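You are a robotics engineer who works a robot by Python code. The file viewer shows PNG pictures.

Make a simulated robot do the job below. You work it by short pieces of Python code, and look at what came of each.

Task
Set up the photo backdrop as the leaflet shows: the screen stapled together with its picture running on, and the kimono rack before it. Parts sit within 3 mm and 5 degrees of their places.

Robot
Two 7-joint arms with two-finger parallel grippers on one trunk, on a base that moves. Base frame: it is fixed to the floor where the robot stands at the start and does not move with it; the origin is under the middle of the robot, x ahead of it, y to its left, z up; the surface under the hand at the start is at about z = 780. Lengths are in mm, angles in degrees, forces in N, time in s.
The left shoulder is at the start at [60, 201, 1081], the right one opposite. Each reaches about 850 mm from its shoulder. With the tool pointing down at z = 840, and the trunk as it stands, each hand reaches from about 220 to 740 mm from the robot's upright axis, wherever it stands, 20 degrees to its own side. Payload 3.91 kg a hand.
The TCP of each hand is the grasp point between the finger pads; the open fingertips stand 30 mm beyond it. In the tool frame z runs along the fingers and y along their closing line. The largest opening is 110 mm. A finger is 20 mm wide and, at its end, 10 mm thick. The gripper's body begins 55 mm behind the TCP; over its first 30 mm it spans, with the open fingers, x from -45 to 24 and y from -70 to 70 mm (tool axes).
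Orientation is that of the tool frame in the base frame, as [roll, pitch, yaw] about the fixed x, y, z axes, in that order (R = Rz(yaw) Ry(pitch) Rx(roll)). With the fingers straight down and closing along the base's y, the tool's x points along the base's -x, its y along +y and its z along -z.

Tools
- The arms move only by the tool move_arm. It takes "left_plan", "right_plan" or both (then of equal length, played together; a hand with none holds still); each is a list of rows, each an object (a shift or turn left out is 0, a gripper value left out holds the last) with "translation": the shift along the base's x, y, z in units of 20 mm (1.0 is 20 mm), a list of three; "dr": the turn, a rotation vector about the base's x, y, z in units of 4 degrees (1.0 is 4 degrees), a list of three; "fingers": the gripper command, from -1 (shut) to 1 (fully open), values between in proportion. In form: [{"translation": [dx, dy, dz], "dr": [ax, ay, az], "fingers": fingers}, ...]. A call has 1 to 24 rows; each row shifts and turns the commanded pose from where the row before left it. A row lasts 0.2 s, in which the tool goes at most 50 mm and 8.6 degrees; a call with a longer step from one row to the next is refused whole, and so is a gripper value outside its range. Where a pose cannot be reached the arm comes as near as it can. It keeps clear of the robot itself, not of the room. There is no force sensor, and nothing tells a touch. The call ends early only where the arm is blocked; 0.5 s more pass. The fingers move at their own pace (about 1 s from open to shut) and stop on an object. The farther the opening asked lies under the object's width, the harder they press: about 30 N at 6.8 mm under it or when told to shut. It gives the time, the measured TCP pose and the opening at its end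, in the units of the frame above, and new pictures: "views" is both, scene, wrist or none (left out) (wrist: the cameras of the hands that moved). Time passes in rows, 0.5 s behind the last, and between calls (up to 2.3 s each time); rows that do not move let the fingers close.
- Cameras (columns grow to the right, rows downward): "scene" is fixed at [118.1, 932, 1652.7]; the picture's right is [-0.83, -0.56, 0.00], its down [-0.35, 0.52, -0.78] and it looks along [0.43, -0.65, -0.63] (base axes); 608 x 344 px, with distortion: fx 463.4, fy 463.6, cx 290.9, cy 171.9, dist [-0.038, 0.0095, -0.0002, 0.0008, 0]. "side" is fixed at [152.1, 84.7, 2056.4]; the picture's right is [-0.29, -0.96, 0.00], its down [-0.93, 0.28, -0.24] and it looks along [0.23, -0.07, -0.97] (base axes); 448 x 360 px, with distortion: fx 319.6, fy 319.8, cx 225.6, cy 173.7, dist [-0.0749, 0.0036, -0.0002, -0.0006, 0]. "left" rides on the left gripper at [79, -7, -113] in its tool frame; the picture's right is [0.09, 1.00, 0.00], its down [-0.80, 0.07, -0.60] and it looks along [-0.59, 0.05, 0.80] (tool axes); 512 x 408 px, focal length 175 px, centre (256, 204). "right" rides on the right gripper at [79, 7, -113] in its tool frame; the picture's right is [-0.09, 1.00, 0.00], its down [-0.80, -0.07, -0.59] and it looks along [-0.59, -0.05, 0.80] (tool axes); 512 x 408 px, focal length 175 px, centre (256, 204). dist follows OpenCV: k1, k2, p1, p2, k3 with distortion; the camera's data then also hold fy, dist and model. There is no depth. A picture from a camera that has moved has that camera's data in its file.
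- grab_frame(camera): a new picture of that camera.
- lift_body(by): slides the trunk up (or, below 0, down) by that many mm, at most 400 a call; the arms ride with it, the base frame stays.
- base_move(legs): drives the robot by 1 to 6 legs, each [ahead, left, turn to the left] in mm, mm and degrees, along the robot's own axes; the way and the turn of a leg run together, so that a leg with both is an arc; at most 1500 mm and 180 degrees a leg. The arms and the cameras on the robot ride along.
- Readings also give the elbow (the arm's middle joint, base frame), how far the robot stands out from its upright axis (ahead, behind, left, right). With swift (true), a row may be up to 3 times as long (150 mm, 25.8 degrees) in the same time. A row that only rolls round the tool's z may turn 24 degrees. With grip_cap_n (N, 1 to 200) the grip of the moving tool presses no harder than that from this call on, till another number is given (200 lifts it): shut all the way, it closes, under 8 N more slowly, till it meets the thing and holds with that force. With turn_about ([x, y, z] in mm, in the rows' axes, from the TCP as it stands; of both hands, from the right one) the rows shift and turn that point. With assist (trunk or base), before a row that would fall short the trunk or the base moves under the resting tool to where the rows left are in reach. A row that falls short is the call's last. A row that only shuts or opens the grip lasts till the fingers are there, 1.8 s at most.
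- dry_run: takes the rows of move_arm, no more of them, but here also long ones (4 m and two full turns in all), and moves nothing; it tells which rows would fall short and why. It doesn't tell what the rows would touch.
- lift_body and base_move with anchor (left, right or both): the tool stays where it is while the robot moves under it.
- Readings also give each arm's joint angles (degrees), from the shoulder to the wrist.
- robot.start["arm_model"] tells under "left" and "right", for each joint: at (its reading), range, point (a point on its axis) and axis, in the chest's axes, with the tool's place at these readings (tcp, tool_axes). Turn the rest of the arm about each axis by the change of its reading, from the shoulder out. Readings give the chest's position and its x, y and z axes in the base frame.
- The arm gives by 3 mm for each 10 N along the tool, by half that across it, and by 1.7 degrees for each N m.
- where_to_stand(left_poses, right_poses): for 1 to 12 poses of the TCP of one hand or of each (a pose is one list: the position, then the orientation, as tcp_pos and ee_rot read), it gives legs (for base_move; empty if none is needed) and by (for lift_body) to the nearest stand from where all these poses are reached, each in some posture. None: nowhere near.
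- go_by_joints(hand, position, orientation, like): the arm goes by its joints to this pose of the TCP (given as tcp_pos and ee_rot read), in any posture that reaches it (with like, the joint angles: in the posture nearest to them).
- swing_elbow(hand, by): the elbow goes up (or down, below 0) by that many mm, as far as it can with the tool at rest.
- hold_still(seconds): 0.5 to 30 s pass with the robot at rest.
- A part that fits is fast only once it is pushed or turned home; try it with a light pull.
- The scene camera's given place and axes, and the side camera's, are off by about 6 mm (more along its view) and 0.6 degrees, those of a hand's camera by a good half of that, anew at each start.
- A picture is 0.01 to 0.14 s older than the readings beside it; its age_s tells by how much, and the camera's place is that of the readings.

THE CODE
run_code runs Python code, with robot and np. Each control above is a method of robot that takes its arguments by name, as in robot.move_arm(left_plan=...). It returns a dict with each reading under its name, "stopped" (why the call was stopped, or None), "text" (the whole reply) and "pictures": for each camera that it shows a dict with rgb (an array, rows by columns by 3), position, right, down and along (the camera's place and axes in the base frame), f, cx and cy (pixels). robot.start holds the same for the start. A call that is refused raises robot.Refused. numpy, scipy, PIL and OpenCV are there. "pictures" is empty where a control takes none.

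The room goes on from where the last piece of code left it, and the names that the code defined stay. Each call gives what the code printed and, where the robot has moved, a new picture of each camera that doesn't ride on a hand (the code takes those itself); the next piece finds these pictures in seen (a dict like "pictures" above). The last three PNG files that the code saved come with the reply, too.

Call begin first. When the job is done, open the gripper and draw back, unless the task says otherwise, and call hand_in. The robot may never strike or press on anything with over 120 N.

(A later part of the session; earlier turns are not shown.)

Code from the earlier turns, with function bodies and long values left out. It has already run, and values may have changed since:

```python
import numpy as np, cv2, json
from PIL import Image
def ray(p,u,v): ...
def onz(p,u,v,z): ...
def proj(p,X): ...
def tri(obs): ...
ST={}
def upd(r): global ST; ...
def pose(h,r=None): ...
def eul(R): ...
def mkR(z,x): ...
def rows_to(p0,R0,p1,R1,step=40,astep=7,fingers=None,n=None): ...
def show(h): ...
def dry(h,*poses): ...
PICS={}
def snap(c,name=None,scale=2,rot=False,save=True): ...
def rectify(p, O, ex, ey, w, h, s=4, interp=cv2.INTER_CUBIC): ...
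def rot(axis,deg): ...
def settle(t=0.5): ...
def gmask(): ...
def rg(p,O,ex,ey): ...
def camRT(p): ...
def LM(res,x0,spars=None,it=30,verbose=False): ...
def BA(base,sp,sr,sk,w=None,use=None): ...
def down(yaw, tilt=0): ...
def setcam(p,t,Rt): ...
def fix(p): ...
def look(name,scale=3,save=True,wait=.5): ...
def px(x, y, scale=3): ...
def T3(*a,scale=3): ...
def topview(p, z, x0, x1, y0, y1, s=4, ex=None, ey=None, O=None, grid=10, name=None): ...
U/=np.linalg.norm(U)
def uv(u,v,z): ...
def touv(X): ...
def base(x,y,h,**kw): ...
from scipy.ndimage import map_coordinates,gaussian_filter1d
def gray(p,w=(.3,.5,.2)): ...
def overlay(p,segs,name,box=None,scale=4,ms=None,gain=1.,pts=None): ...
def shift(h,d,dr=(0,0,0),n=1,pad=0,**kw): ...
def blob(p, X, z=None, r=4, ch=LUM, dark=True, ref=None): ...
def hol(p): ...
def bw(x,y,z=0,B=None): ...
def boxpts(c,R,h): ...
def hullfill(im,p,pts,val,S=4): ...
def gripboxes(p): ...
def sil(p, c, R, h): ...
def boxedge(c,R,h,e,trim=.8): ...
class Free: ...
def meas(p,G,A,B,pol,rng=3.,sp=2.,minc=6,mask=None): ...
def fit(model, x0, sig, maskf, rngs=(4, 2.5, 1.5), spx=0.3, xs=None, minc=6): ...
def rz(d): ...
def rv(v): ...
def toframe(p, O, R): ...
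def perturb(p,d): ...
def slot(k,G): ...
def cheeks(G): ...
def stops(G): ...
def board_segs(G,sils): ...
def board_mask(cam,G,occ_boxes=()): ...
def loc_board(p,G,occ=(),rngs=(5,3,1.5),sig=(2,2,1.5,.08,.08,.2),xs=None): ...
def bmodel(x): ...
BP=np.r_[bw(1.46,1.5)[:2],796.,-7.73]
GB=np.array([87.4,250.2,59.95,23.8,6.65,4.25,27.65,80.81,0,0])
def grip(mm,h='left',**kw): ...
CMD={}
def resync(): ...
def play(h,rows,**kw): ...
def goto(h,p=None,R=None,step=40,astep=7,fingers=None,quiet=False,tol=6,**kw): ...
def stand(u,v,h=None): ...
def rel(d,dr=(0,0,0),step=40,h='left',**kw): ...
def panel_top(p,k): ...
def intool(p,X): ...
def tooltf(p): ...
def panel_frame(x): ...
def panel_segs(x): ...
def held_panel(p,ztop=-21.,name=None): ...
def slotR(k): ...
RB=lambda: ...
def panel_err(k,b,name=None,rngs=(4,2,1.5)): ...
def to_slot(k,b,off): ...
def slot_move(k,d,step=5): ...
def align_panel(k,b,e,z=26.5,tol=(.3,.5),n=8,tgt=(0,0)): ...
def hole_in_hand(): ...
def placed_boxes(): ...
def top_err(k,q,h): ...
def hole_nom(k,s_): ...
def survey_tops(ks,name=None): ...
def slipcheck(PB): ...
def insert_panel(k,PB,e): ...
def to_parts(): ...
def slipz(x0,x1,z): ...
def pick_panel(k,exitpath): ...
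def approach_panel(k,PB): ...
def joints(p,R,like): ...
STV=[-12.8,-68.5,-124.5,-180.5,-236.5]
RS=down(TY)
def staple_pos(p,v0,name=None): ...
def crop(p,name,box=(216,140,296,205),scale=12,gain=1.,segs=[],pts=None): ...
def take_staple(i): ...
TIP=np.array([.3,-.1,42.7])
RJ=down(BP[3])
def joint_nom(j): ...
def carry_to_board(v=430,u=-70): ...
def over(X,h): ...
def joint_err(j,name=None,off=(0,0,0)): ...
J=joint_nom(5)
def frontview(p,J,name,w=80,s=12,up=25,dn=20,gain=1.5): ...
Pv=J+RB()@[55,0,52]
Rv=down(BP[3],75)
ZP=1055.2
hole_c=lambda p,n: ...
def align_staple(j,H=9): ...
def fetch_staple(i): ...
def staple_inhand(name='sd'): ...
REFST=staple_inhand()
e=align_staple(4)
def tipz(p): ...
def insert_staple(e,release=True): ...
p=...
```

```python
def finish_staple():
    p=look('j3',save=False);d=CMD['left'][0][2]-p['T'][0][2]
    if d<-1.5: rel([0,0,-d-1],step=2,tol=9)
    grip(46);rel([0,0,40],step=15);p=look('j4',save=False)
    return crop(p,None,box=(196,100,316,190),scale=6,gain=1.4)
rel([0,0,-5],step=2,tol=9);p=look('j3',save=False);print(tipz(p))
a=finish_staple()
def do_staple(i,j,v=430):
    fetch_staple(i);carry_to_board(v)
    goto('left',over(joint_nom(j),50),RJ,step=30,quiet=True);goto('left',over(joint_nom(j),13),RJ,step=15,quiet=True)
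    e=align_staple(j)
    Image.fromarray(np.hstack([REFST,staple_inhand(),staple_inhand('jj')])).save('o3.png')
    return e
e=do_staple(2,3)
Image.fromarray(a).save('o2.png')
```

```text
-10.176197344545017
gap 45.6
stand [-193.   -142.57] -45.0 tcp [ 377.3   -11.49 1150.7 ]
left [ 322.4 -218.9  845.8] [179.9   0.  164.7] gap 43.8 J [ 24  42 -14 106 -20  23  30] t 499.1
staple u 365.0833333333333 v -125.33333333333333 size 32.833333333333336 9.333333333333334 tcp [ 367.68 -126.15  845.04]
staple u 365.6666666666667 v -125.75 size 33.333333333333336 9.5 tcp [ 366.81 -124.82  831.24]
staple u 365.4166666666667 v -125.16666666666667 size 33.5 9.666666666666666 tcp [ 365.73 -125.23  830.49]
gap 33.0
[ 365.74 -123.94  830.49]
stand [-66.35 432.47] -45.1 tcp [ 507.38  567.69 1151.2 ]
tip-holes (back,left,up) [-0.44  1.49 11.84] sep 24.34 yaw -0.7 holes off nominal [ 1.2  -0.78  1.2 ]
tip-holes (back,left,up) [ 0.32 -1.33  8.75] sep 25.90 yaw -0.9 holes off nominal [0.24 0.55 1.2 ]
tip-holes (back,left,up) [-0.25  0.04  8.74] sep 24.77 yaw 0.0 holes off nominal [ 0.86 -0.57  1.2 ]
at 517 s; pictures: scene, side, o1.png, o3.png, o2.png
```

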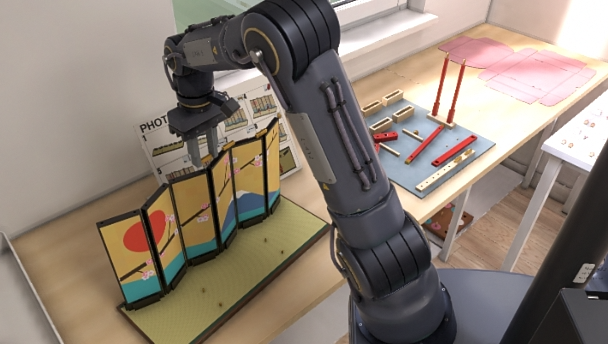

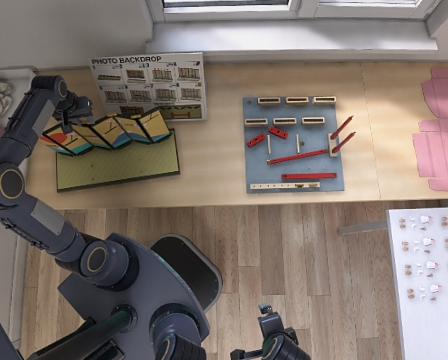

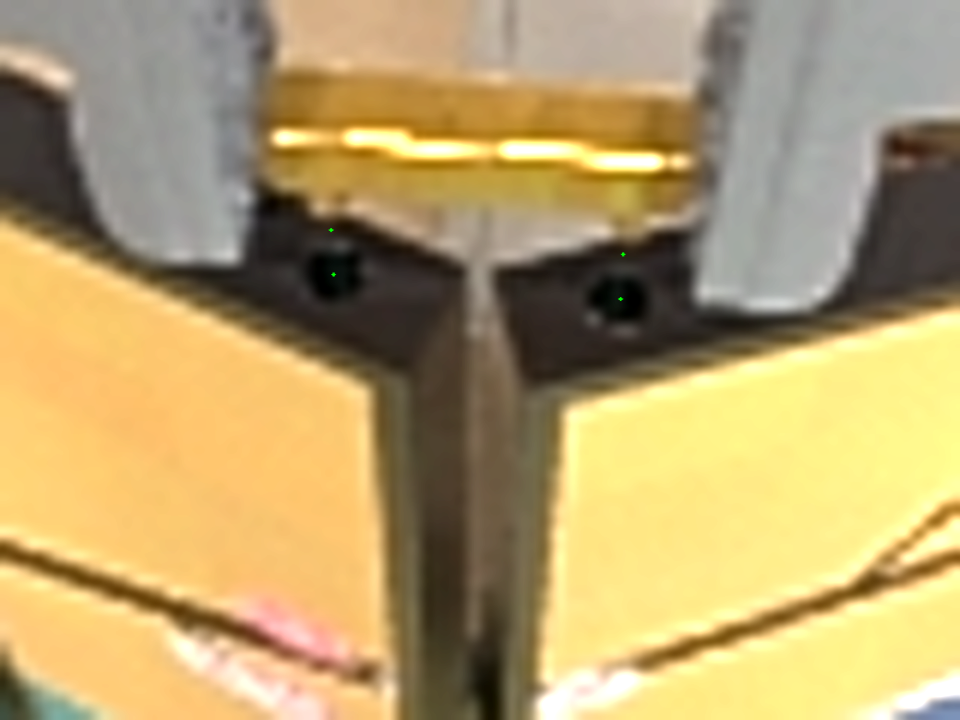

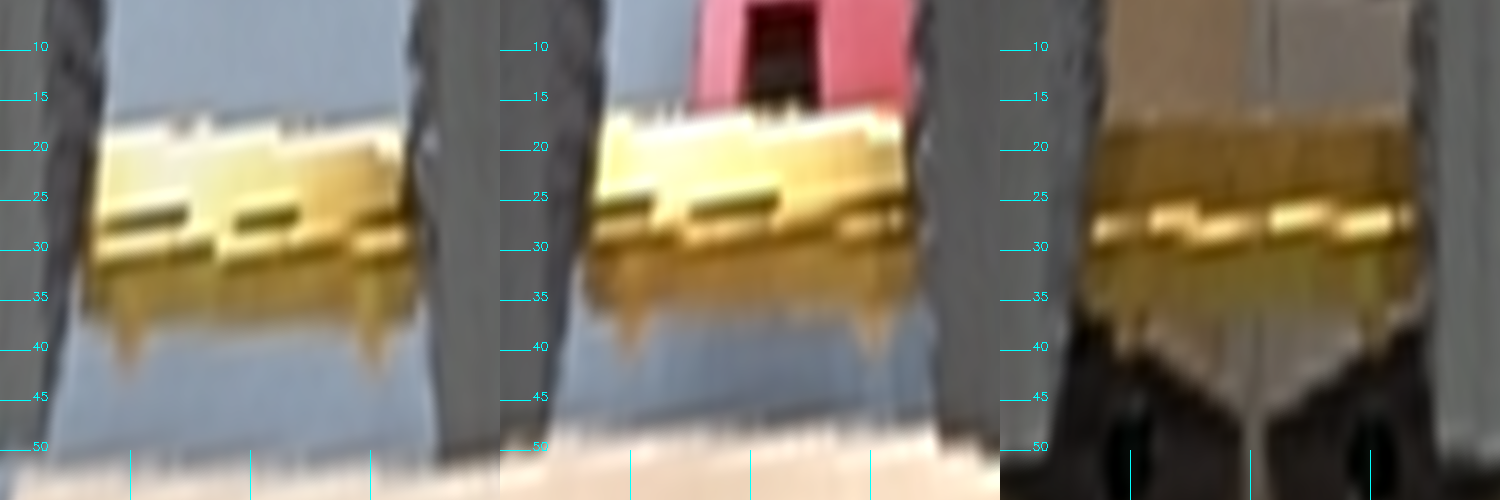

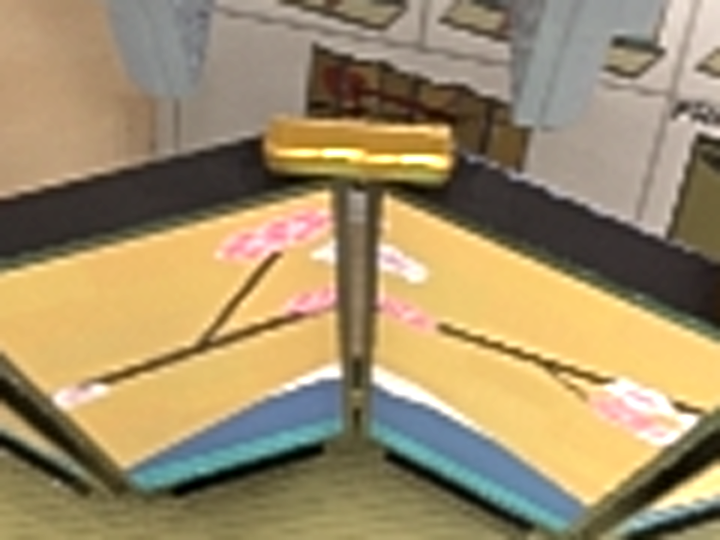

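```python
rel(RB()@[-.6,0,0]);insert_staple(e);a=finish_staple()
def bar_row(im):
    g=im[:,:,0].astype(float)-im[:,:,2];prof=g[:,190:310].mean(1);d=np.diff(gaussian_filter1d(prof,5));i=320+np.argmin(d[20+260:380]) -40
    return 5+(i+1)/10
print(bar_row(REFST),bar_row(staple_inhand()))
TIP0=TIP.copy()
def do_staple(i,j,v=430):
    global TIP
    fetch_staple(i)
    dz=bar_row(staple_inhand())-bar_row(REFST);print('apparent dz',dz);assert abs(dz)<4
    TIP=TIP0+[dz*.38,0,dz*.25]
    carry_to_board(v)
    goto('left',over(joint_nom(j),50),RJ,step=30,quiet=True);goto('left',over(joint_nom(j),13),RJ,step=15,quiet=True)
    e=align_staple(j)
    Image.fromarray(np.hstack([REFST,staple_inhand(),staple_inhand('jj')])).save('o3.png')
    return e
e=do_staple(3,2,500)
Image.fromarray(a).save('o2.png')
```

```text
tip z 2.0 cmd-pos [-0.02 -1.37 -0.6 ]
tip z -2.0 cmd-pos [-0.87 -1.62 -0.56]
tip z -7.0 cmd-pos [-0.5  -0.4   0.41]
tip z -9.9 cmd-pos [ 0.7  -0.25  0.34]
tip z -10.0 cmd-pos [ 0.61 -0.43 -2.57]
gap 45.6
37.5 36.0
stand [-196.99 -141.27] -45.8 tcp [ 370.64  -20.15 1151.  ]
left [ 306.8 -271.2  846. ] [179.9   0.  165. ] gap 44.0 J [ 18  46 -14 101 -19  26  36] t 536.1
staple u 365.4166666666667 v -180.75 size 33.0 9.333333333333334 tcp [ 366.99 -181.48  845.73]
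staple u 365.8333333333333 v -180.83333333333334 size 33.5 9.833333333333334 tcp [ 367.13 -180.1   829.45]
gap 32.9
[ 366.24 -179.72  829.25]
apparent dz -1.3999999999999986
stand [-69.49 506.35] -45.2 tcp [ 512.84  651.48 1150.7 ]
tip-holes (back,left,up) [-0.21  0.59 10.02] sep 24.87 yaw 1.5 holes off nominal [ 0.7  -0.07  1.2 ]
tip-holes (back,left,up) [-0.87 -0.11  9.44] sep 25.21 yaw 0.0 holes off nominal [1.06 0.08 1.2 ]
tip-holes (back,left,up) [ 0.34 -0.33  8.04] sep 24.91 yaw 1.7 holes off nominal [0.16 0.17 1.2 ]
tip-holes (back,left,up) [-0.7  -0.28  8.06] sep 25.23 yaw 1.6 holes off nominal [0.53 0.04 1.2 ]
at 555 s; pictures: scene, side, o1.png, o3.png, o2.png
```

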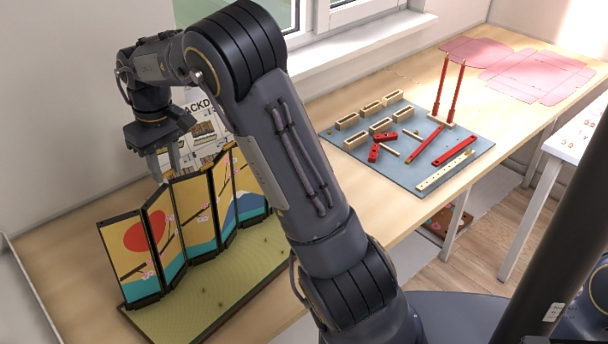

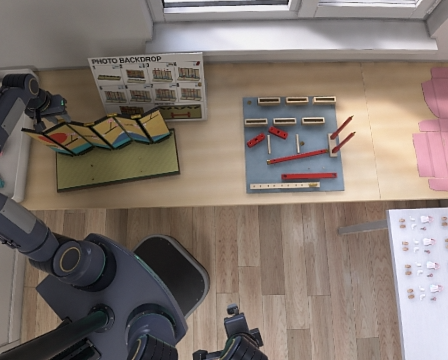

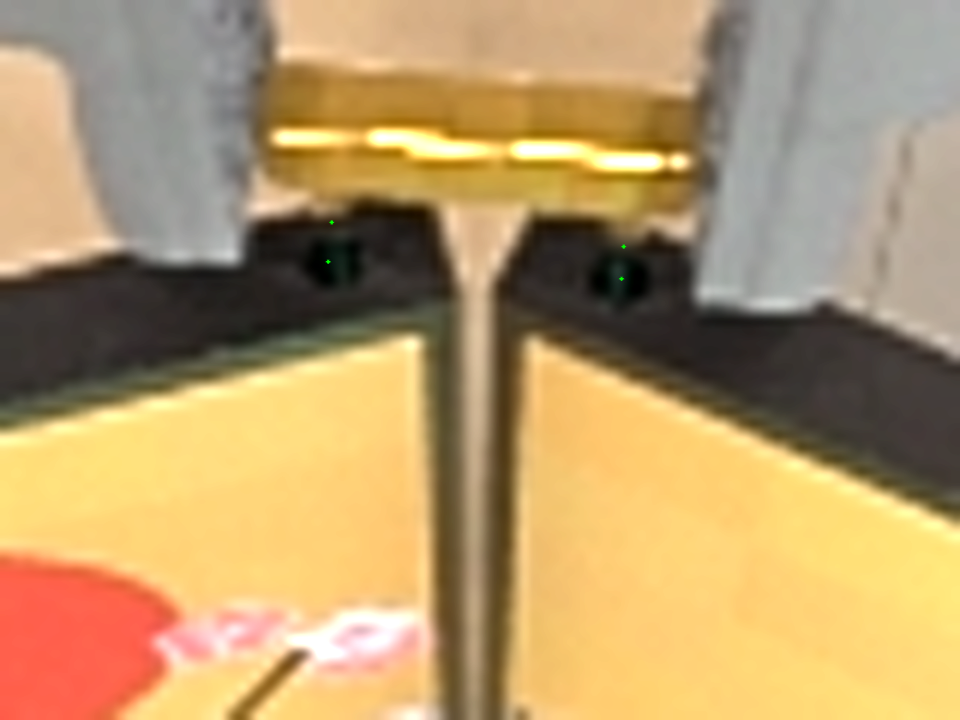

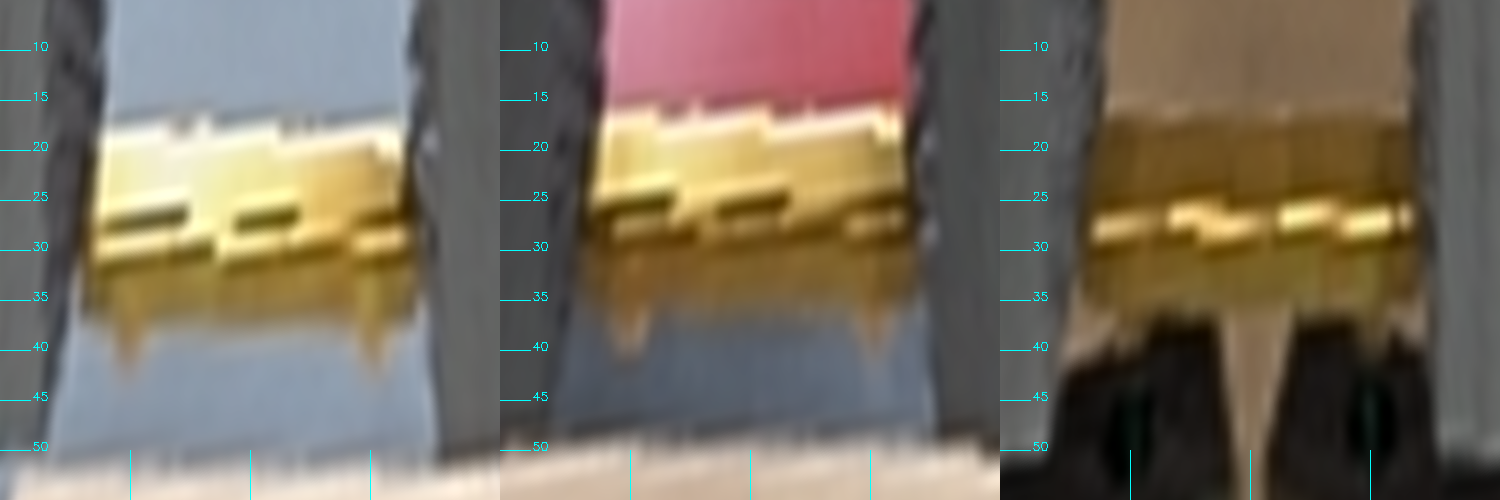

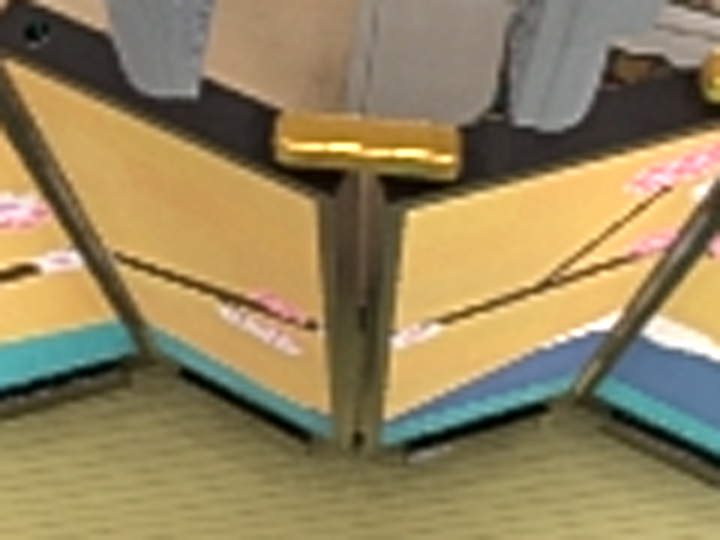

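```python
insert_staple(e);a=finish_staple()
e=do_staple(4,1,560)
Image.fromarray(a).save('o2.png')
```

```text
tip z 2.3 cmd-pos [0.09 0.51 1.77]
tip z -2.0 cmd-pos [ 0.17 -0.33  2.04]
tip z -6.1 cmd-pos [-0.59  0.16  2.17]
tip z -9.2 cmd-pos [-0.45  0.42  2.26]
tip z -11.3 cmd-pos [ 0.24 -0.07  1.36]
gap 46.0
stand [-205.92 -159.46] -45.5 tcp [ 362.02  -45.2  1149.  ]
left [ 294.1 -324.7  845.4] [180.    0.1 164.7] gap 43.6 J [ 15  48 -12  97 -20  29  40] t 573.8
staple u 367.0 v -236.91666666666666 size 33.333333333333336 9.833333333333334 tcp [ 368.77 -235.13  845.27]
staple u 365.5833333333333 v -237.25 size 33.333333333333336 9.666666666666666 tcp [ 367.   -237.6   829.09]
staple u 366.25 v -236.41666666666666 size 33.333333333333336 10.0 tcp [ 367.14 -237.22  828.99]
staple u 366.0833333333333 v -236.58333333333334 size 33.333333333333336 9.666666666666666 tcp [ 367.11 -236.81  829.27]
gap 33.1
[ 366.57 -237.47  829.65]
apparent dz -1.6000000000000014
stand [-61.97 562.81] -46.0 tcp [ 526.56  711.81 1149.4 ]
tip-holes (back,left,up) [-0.19  0.22 12.04] sep 25.04 yaw -1.5 holes off nominal [ 0.98 -0.33  1.2 ]
tip-holes (back,left,up) [-1.27 -0.31 10.15] sep 25.47 yaw -1.0 holes off nominal [1.47 0.32 1.2 ]
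tip-holes (back,left,up) [-0.17 -0.3   8.19] sep 24.76 yaw -1.3 holes off nominal [ 1.33 -0.35  1.2 ]
at 593 s; pictures: scene, side, o1.png, o3.png, o2.png
```

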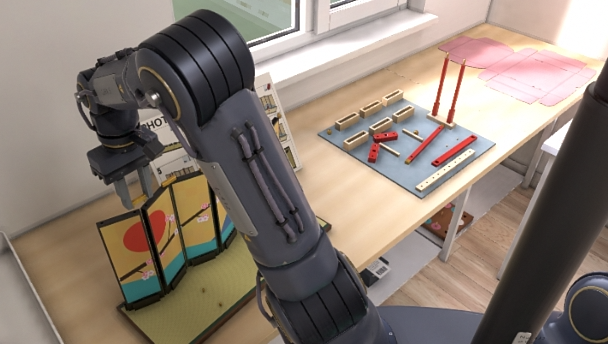

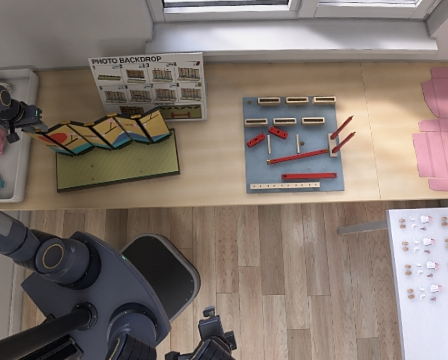

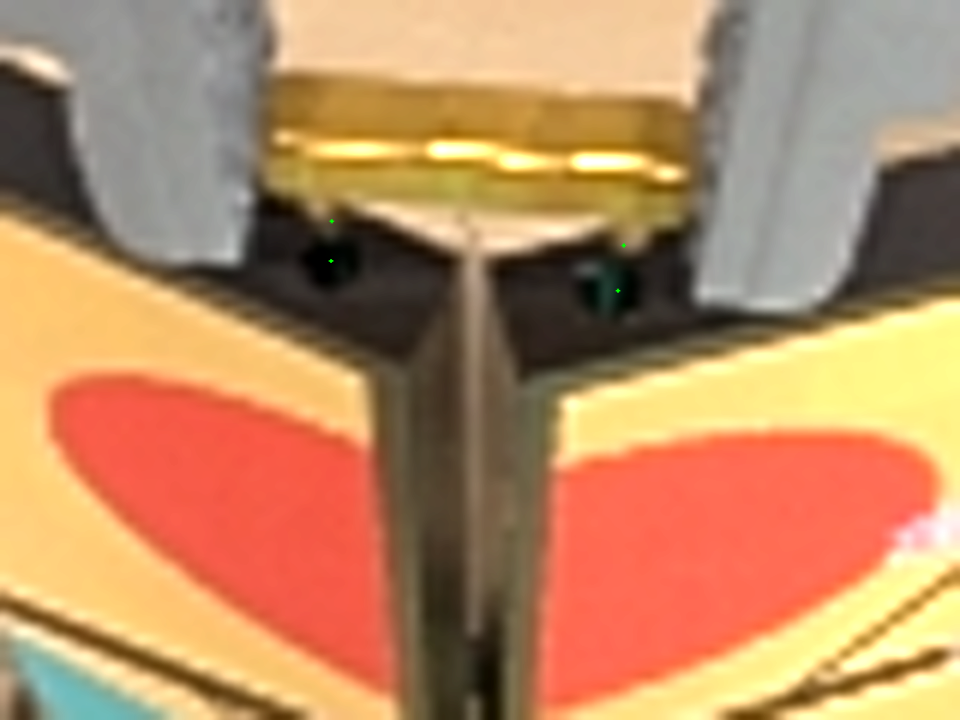

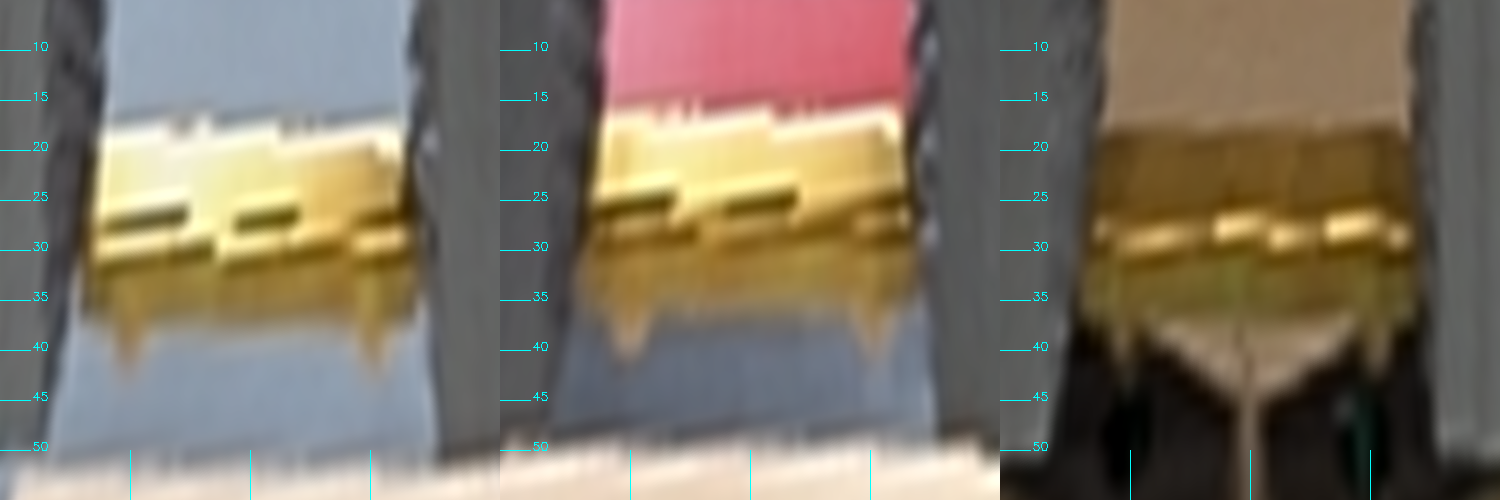

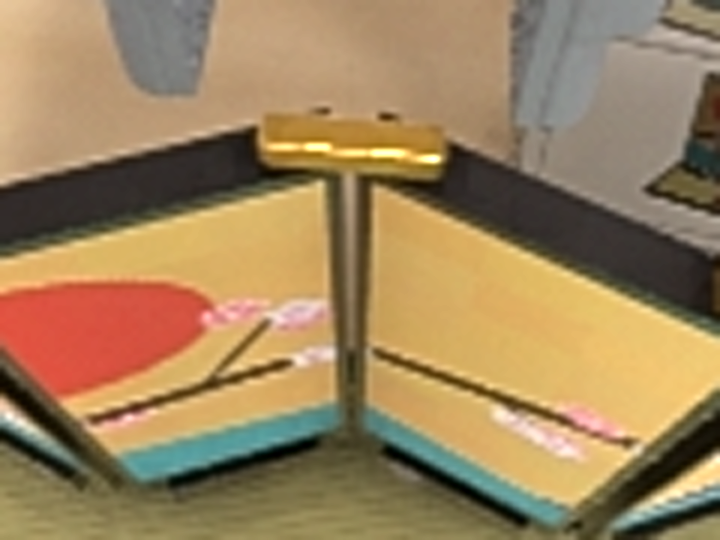

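```python
rel(RB()@[0,.6,0]);insert_staple(e);a=finish_staple()
goto('left',bw(-20,100,360),RJ,fingers=1)
stand(-180,430,-45)
goto('left',bw(-20,120,330),Rv)
ims=[]
for yy,js in((120,(1,2)),(0,(3,)),(-120,(4,5))):
    goto('left',bw(80,yy,310),Rv,step=25,quiet=True);p=look('lv',save=False)
    for j in js: ims.append(frontview(p,joint_nom(j),None,w=60,s=10,up=20,dn=10))
goto('left',bw(-20,-60,330),Rv,step=25);goto('left',bw(-50,-60,360),RJ)
Image.fromarray(np.vstack([np.hstack(ims[:2]),np.hstack(ims[2:4]),np.hstack([ims[4],ims[4]*0])])).save('o1.png')
```

```text
tip z -0.1 cmd-pos [-0.4   0.35  0.83]
tip z -2.9 cmd-pos [-0.5  -0.25 -0.37]
tip z -7.4 cmd-pos [-0.43 -0.13  0.18]
tip z -9.1 cmd-pos [-0.29 -0.11 -1.15]
tip z -9.1 cmd-pos [-0.28 -0.11 -4.13]
gap 46.0
left [ 618.1  517.4 1154.9] [179.9   0.2 172.3] gap 109.7 J [ 21  -6 -12 103 -19  72  25] t 605.1
stand [-183.36  425.98] -46.1 tcp [ 341.21  527.48 1156.6 ]
left [ 620.5  534.3 1125.4] [179.4  75.1 171.9] gap 109.7 J [ 90   3  20 127 -22 -44   4] t 610.7
left [ 596.7  355.6 1125.8] [179.4  75.  171.9] gap 109.7 J [ 48  11  18 128  30 -55 -34] t 618.0
left [ 565.2  358.3 1155.6] [-179.9   -0.3  172.2] gap 109.7 J [  50   14   22   79  157  -79 -152] t 620.7
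at 621 s; pictures: scene, side, o2.png, o1.png
```

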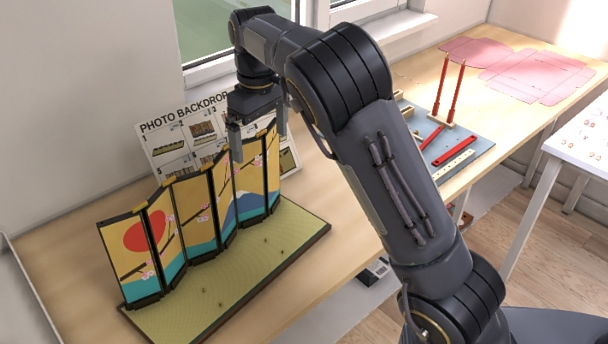

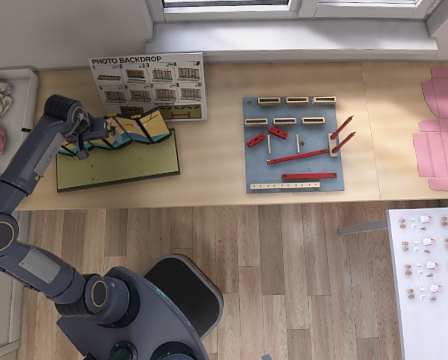

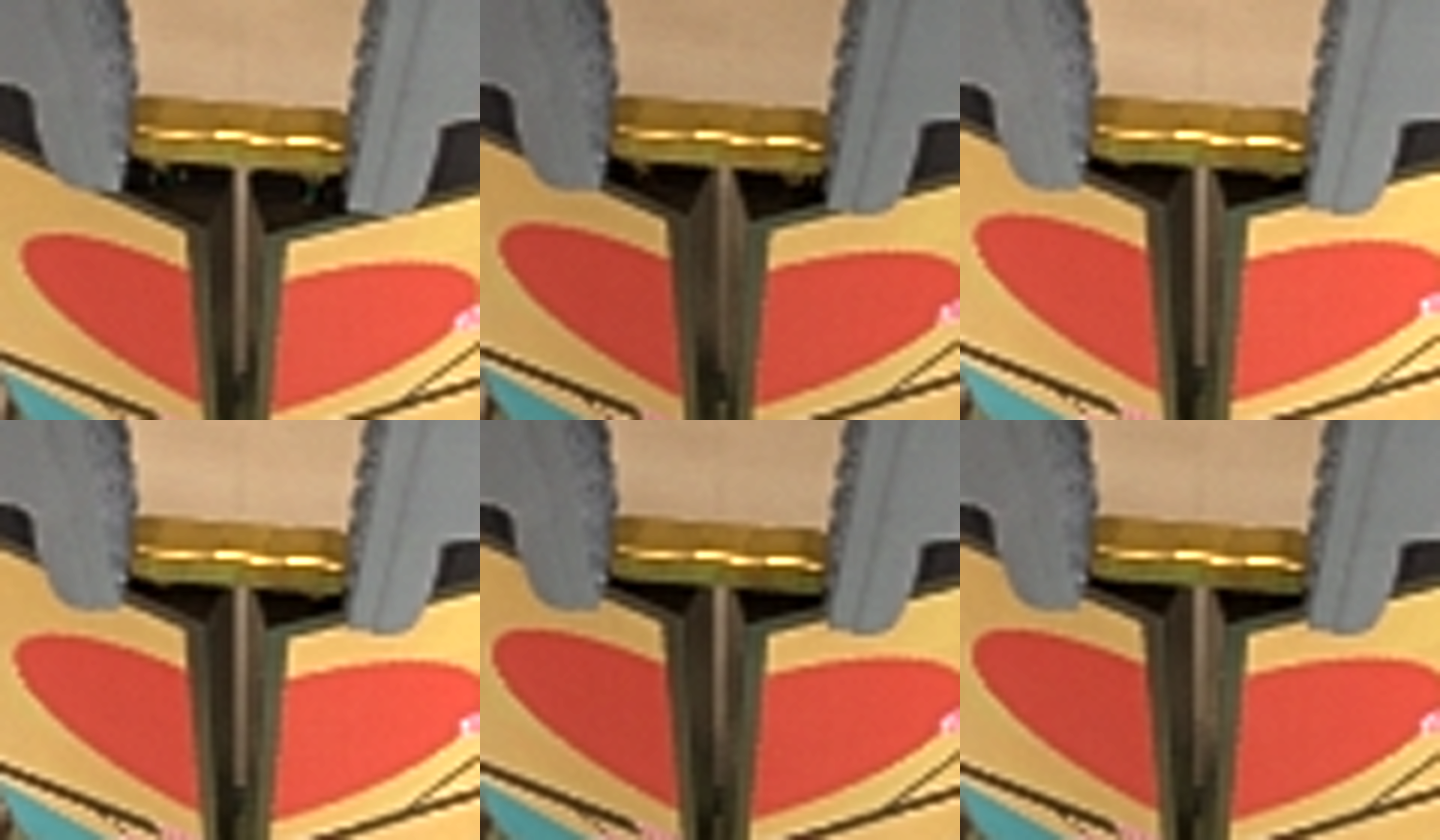

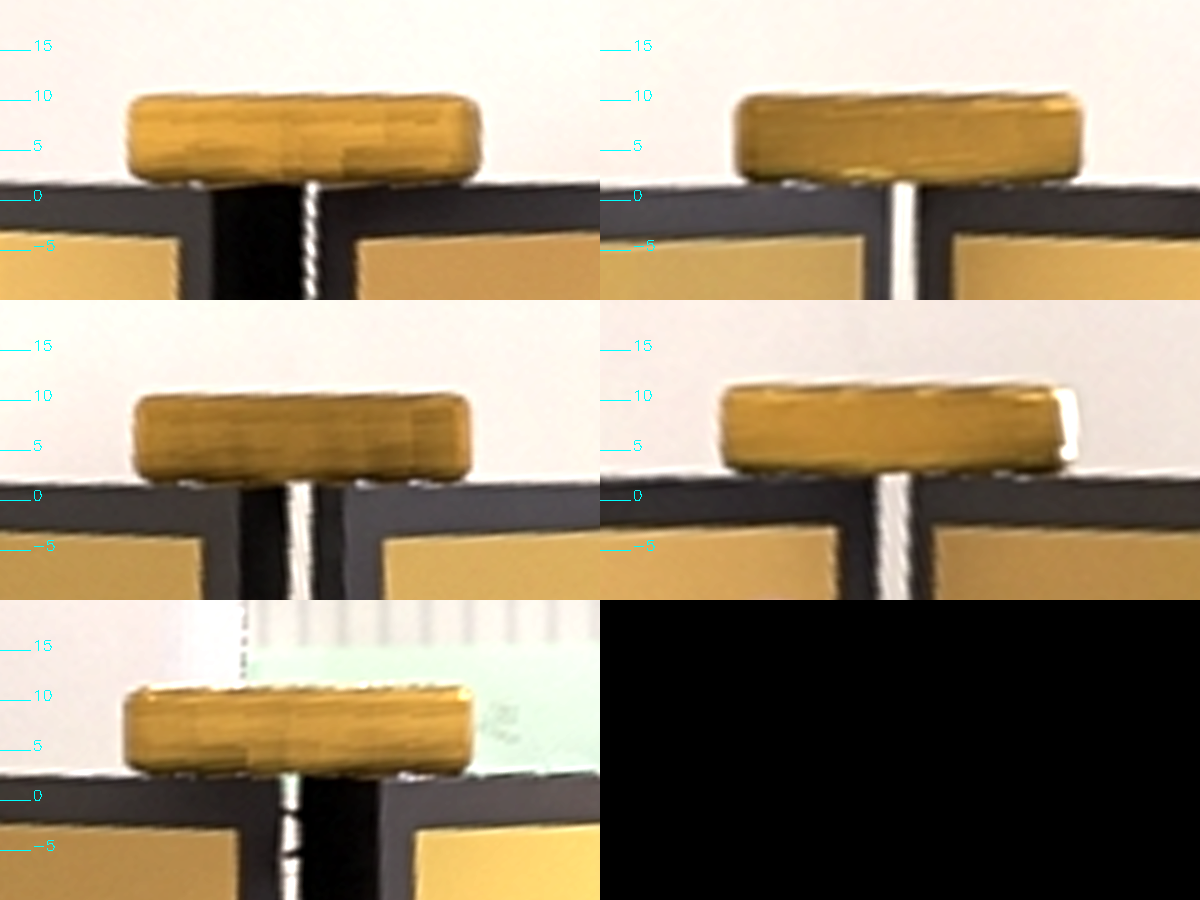

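```python
goto('left',uv(400,500,1200),RJ)
joints(uv(400,480,1210),RJ,[20,5,-15,90,-15,75,20])
BQ={n:loc_board(PICS[n],GB,(placed_boxes()[:1] if n=='s1' else ()))[0] for n in('b0','b3','b4','b7','b8','b9','b10','s1')}
ims=[]
for (x_,y_) in((-13,-100),(-69,-100),(-13,100),(-69,100)):
    row=[]
    for n,q in BQ.items():
        u_,v_=proj(q,[x_,y_,6])[0]
        if 10<u_<500 and 10<v_<205:
            u0,v0=int(u_)-10,int(v_)-10
            im=overlay(q,[((x_,y_,0),(x_,y_,12),None,None),((x_-3,y_,0),(x_+3,y_,0),None,None),((x_,y_-3,0),(x_,y_+3,0),None,None)],None,box=(u0,v0,u0+20,v0+20),scale=10).copy();cv2.putText(im,n,(3,15),0,.5,(0,0,0));row.append(im)
    ims.append(np.hstack(row+[np.zeros((200,200,3),np.uint8)]*(8-len(row))))
Image.fromarray(np.vstack(ims)).save('o1.png')
stand(-100,-140,-45)
goto('left',uv(600,-60,900),RS);p=look('ft0')
goto('left',uv(600,-150,880),RS);p=look('ft1')
```

```text
left [ 515.7  377.1 1199.7] [-179.9   -0.2  172.3] gap 109.7 J [  50    3   23   86  161  -82 -153] t 621.5
left [ 514.   358.5 1209.6] [-179.9   -0.1  172.2] gap 109.7 J [ 17   4  -9  83 -17  84  28] t 627.5
None [259.6, 541.9, 1447.6]
stand [-104.89 -139.18] -46.2 tcp [ 475.2   -84.73 1210.2 ]
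left [ 562.8 -217.   901.6] [180.   0. 165.] gap 109.7 J [ 37  44 -11  74  -9  49   8] t 633.4
left [ 541.2 -303.7  880.4] [179.9   0.  165. ] gap 109.7 J [ 28  51 -12  70  -9  49  17] t 634.9
at 635 s; pictures: scene, side, o1.png, ft0.png, ft1.png
```

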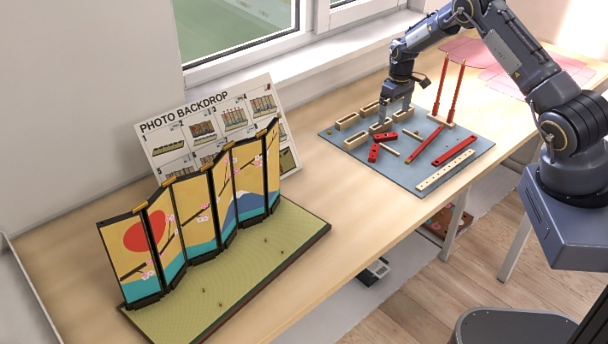

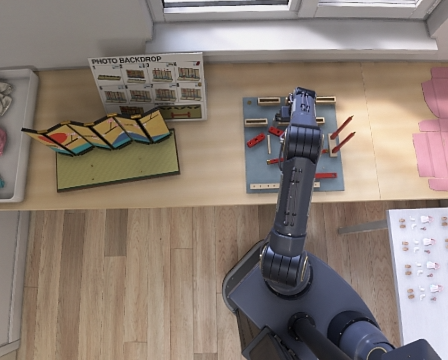

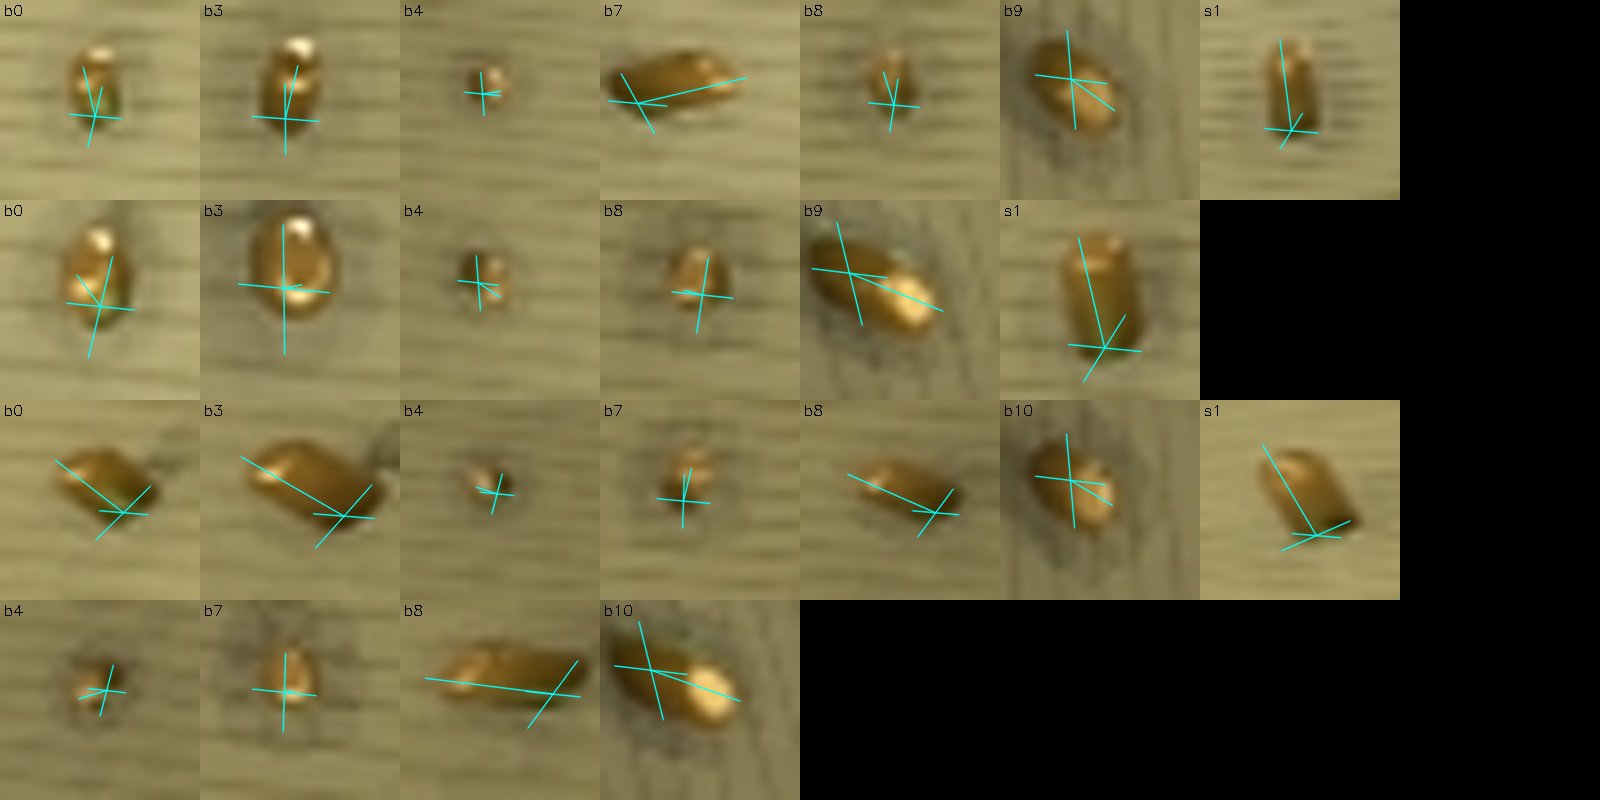

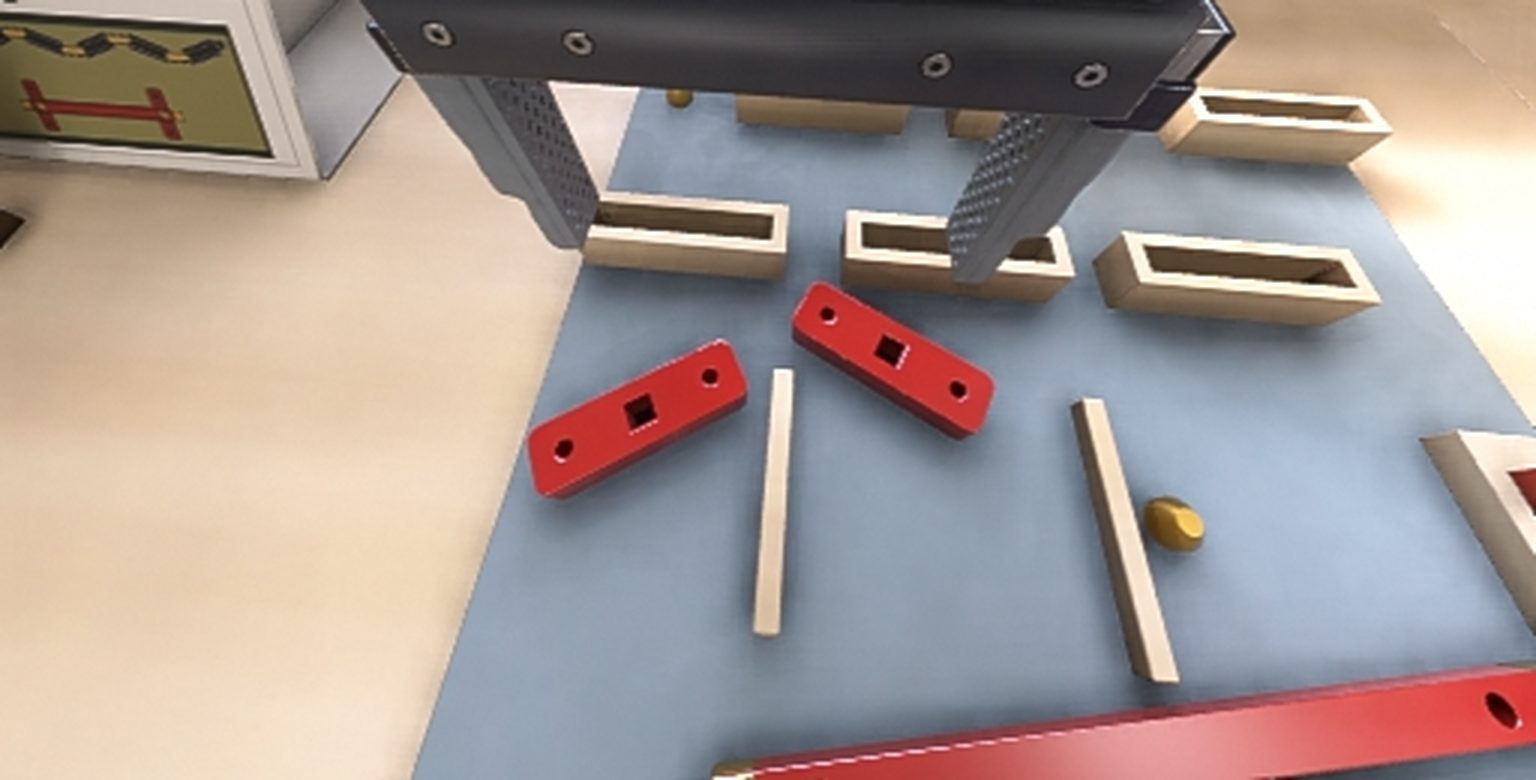

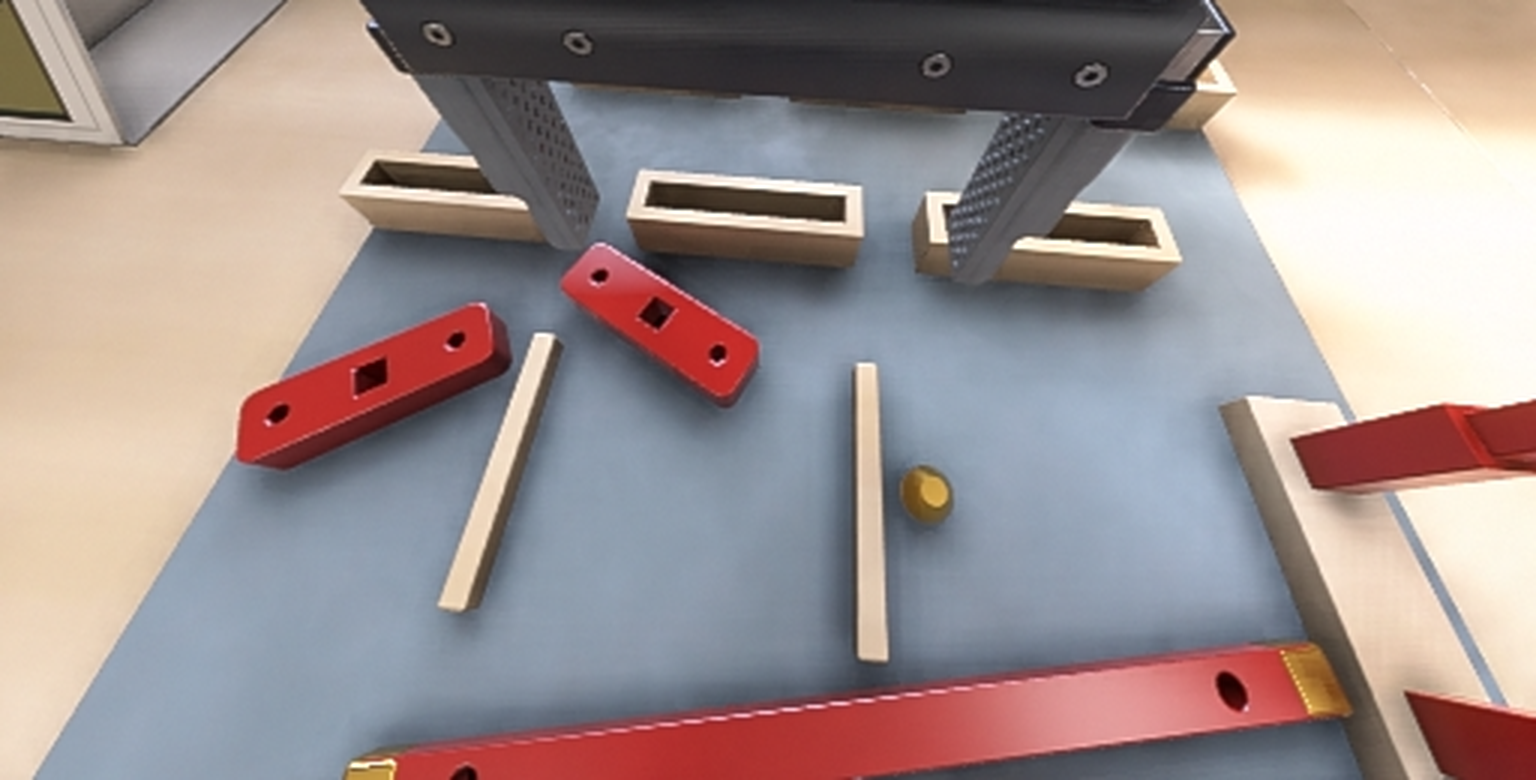

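```python
def pin_centroid(q,X):
    u_,v_=proj(q,X)[0]
    if not(12<u_<500 and 12<v_<205): return None
    u0,v0=int(round(u_)),int(round(v_));w=q['rgb'][v0-11:v0+12,u0-11:u0+12].astype(float)
    f=(w[...,0]-w[...,1])/(w[...,0]+w[...,1]+30);f=f-np.median(f);f=cv2.resize(f,None,fx=6,fy=6,interpolation=cv2.INTER_CUBIC)
    m=(f>.35*np.percentile(f,99.5)).astype(np.uint8);n,lab,st,ce=cv2.connectedComponentsWithStats(m)
    i=1+np.argmax(st[1:,4]);hull=cv2.convexHull(cv2.findNonZero((lab==i).astype(np.uint8)));M=cv2.moments(hull)
    return u0-11+(M['m10']/M['m00']+.5)/6-.5,v0-11+(M['m01']/M['m00']+.5)/6-.5
for (x_,y_) in((-12,-100),(-68,-100),(-12,100),(-68,100)):
    obs=[(q,*c) for q in BQ.values() for c in [pin_centroid(q,[x_,y_,5])] if c]
    print(*tri(obs))
FH={}
for nm,a,b in(('A1',(563,449),(277,413)),('A2',(709,377),(455,341)),('B1',(827,315),(599,275)),('B2',(958,390),(717,354))):
    X,er_=T3(('ft0',*a),('ft1',*b));FH[nm]=X;print(nm,touv(X),er_)
print(np.linalg.norm(FH['A1']-FH['A2']),np.linalg.norm(FH['B1']-FH['B2']))
for nm,obs in dict(cap=(('ft0',1187,522),('ft1',934,491)),tb=(('ft0',1500,710),('ft1',1231,691))).items():
    X,er_=T3(*obs);print(nm,touv(X),er_)
topview(PICS['ft0'],807.5,520,660,-170,30,s=7,ex=U,name='o1');
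```

```text
[-11.84 -99.91   5.03] [0.67, 0.49, 0.11, 0.03, 0.36, 0.19, 0.29]
[-67.94 -99.98   5.18] [0.19, 0.21, 0.13, 0.16, 0.1, 0.15]
[-11.86 100.27   4.88] [0.02, 0.41, 0.78, 0.28, 0.14, 0.26, 0.1]
[-67.77 100.19   5.51] [0.27, 0.27, 0.11, 0.1]
A1 [544.83   4.24 809.18] [0.34, 0.34]
A2 [573.39 -42.52 808.36] [0.07, 0.07]
B1 [602.2  -86.38 808.75] [0.62, 0.62]
B2 [ 577.5  -135.78  808.4 ] [0.15, 0.15]
54.8002256801181 55.23145899860001
cap [ 543.56 -209.09  802.88] [0.22, 0.22]
tb [ 505.12 -284.92  799.23] [0.12, 0.12]
at 635 s; pictures: o1.png
```

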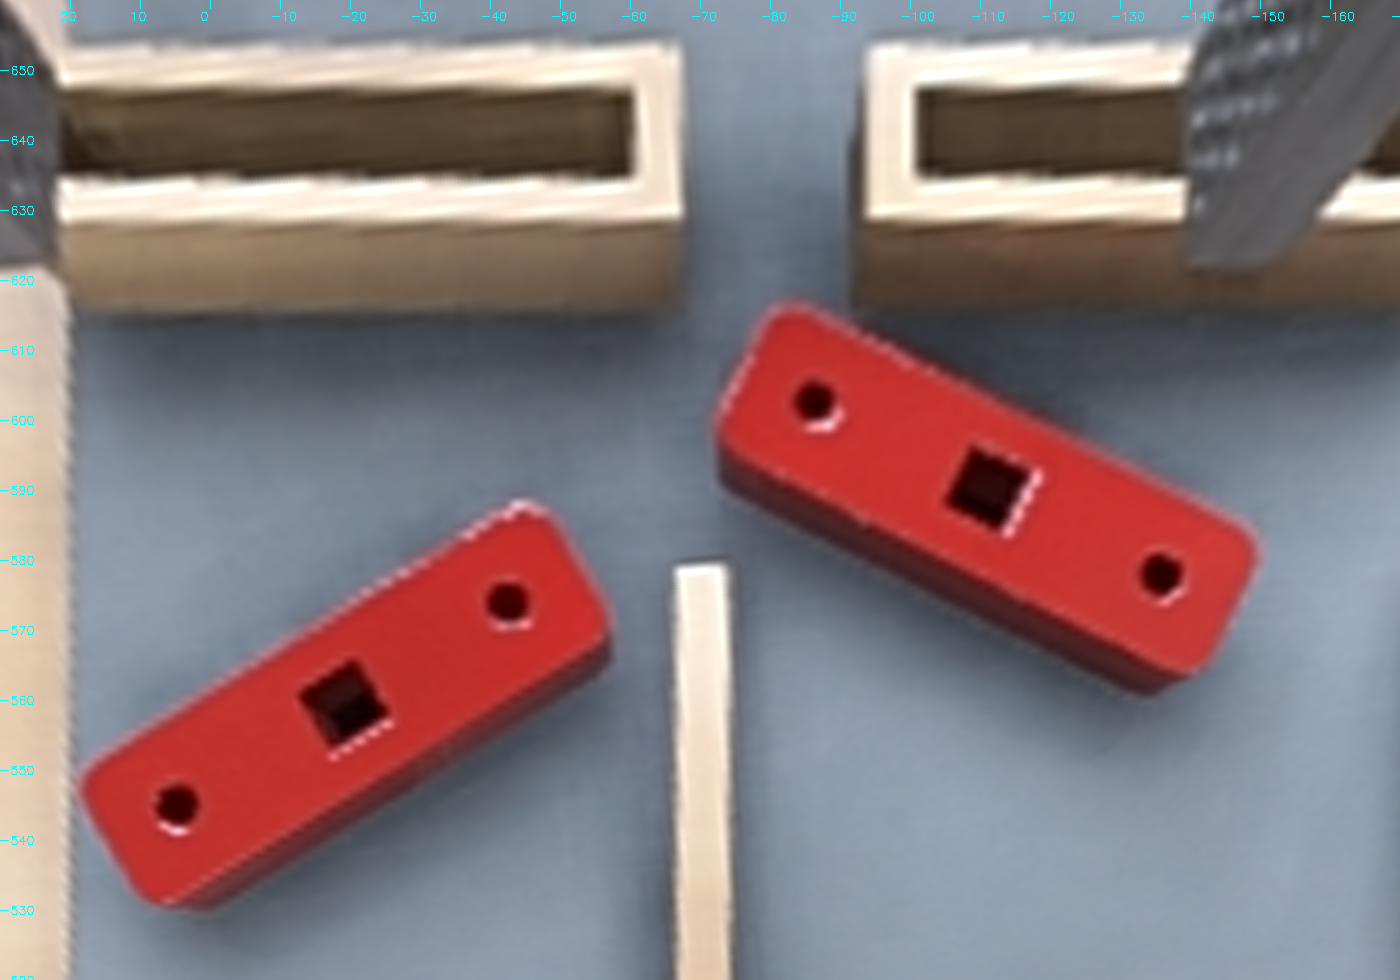

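```python
RED=(1.,0.,0.)
ZF=806.5
def foot_holes(p,c,ax,z=ZF):
    hs=[blob(p,np.r_[(c+ax*28*s_)[:2],z],r=4.6,ch=RED) for s_ in(-1,1)]
    return hs
def pick_foot(c,yaw,op):
    R=down(yaw);ax=-R[:,0]
    goto('left',np.r_[c[:2],900],R,fingers=op/55-1,quiet=True);goto('left',np.r_[c[:2],850],R,step=20,quiet=True)
    for z in(850,821.5,821.5,821.5):
        p=look('fa',save=False);hs=foot_holes(p,c,ax);m=(hs[0]+hs[1])/2;d=hs[1]-hs[0]
        dy=np.degrees(np.arctan2(d[1],d[0])-np.arctan2(-p['T'][1][1,0],-p['T'][1][0,0]));dy=(dy+180)%360-180
        e=m-p['T'][0];e[2]=821.5-p['T'][0][2];print('foot',intool(p,m),'sep',np.linalg.norm(d).round(2),'dyaw',dy.round(2),'z',p['T'][0][2].round(1))
        assert np.linalg.norm(e[:2])<5 and abs(dy)<5
        if np.abs(e).max()<1.2 and abs(dy)<1: break
        if z==850: rel([e[0],e[1],0],(0,0,dy));rel([0,0,e[2]],step=10)
        else: rel(e*.8,(0,0,dy))
    grip(0);assert 22<ST['left_finger_gap']<25.5
    p=look('fb',save=False);zt=p['T'][0][2]-ZF
    rel([0,0,30],step=10);rel([0,0,60],step=30);return zt
def held_foot(p,zt,name=None):
    q=tooltf(p);hs=[blob(q,[28*s_,0,zt],r=4.6,ch=RED) for s_ in(1,-1)];print('held holes',hs,np.linalg.norm(hs[0]-hs[1]))
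    if name: crop(q,name,box=(206,95,306,225),scale=7,pts=hs)
    return hs
cA=(FH['A1']+FH['A2'])/2;d=FH['A2']-FH['A1'];yA=np.degrees(np.arctan2(d[1],d[0]))
zt=pick_foot(cA,yA,42);p=look('fc',save=False);hs=held_foot(p,zt,'o1')
```

```text
foot [ 2.84  1.59 42.41] sep 55.47 dyaw 0.02 z 848.9
foot [-0.16  1.53 14.27] sep 55.1 dyaw 0.07 z 820.8
foot [-0.37  0.02 15.24] sep 55.49 dyaw 0.15 z 821.7
gap 23.0
held holes [array([26.47, -0.18, 15.44]), array([-28.71,  -0.03,  15.44])] 55.174324990077594
at 646 s; pictures: scene, side, o1.png
```

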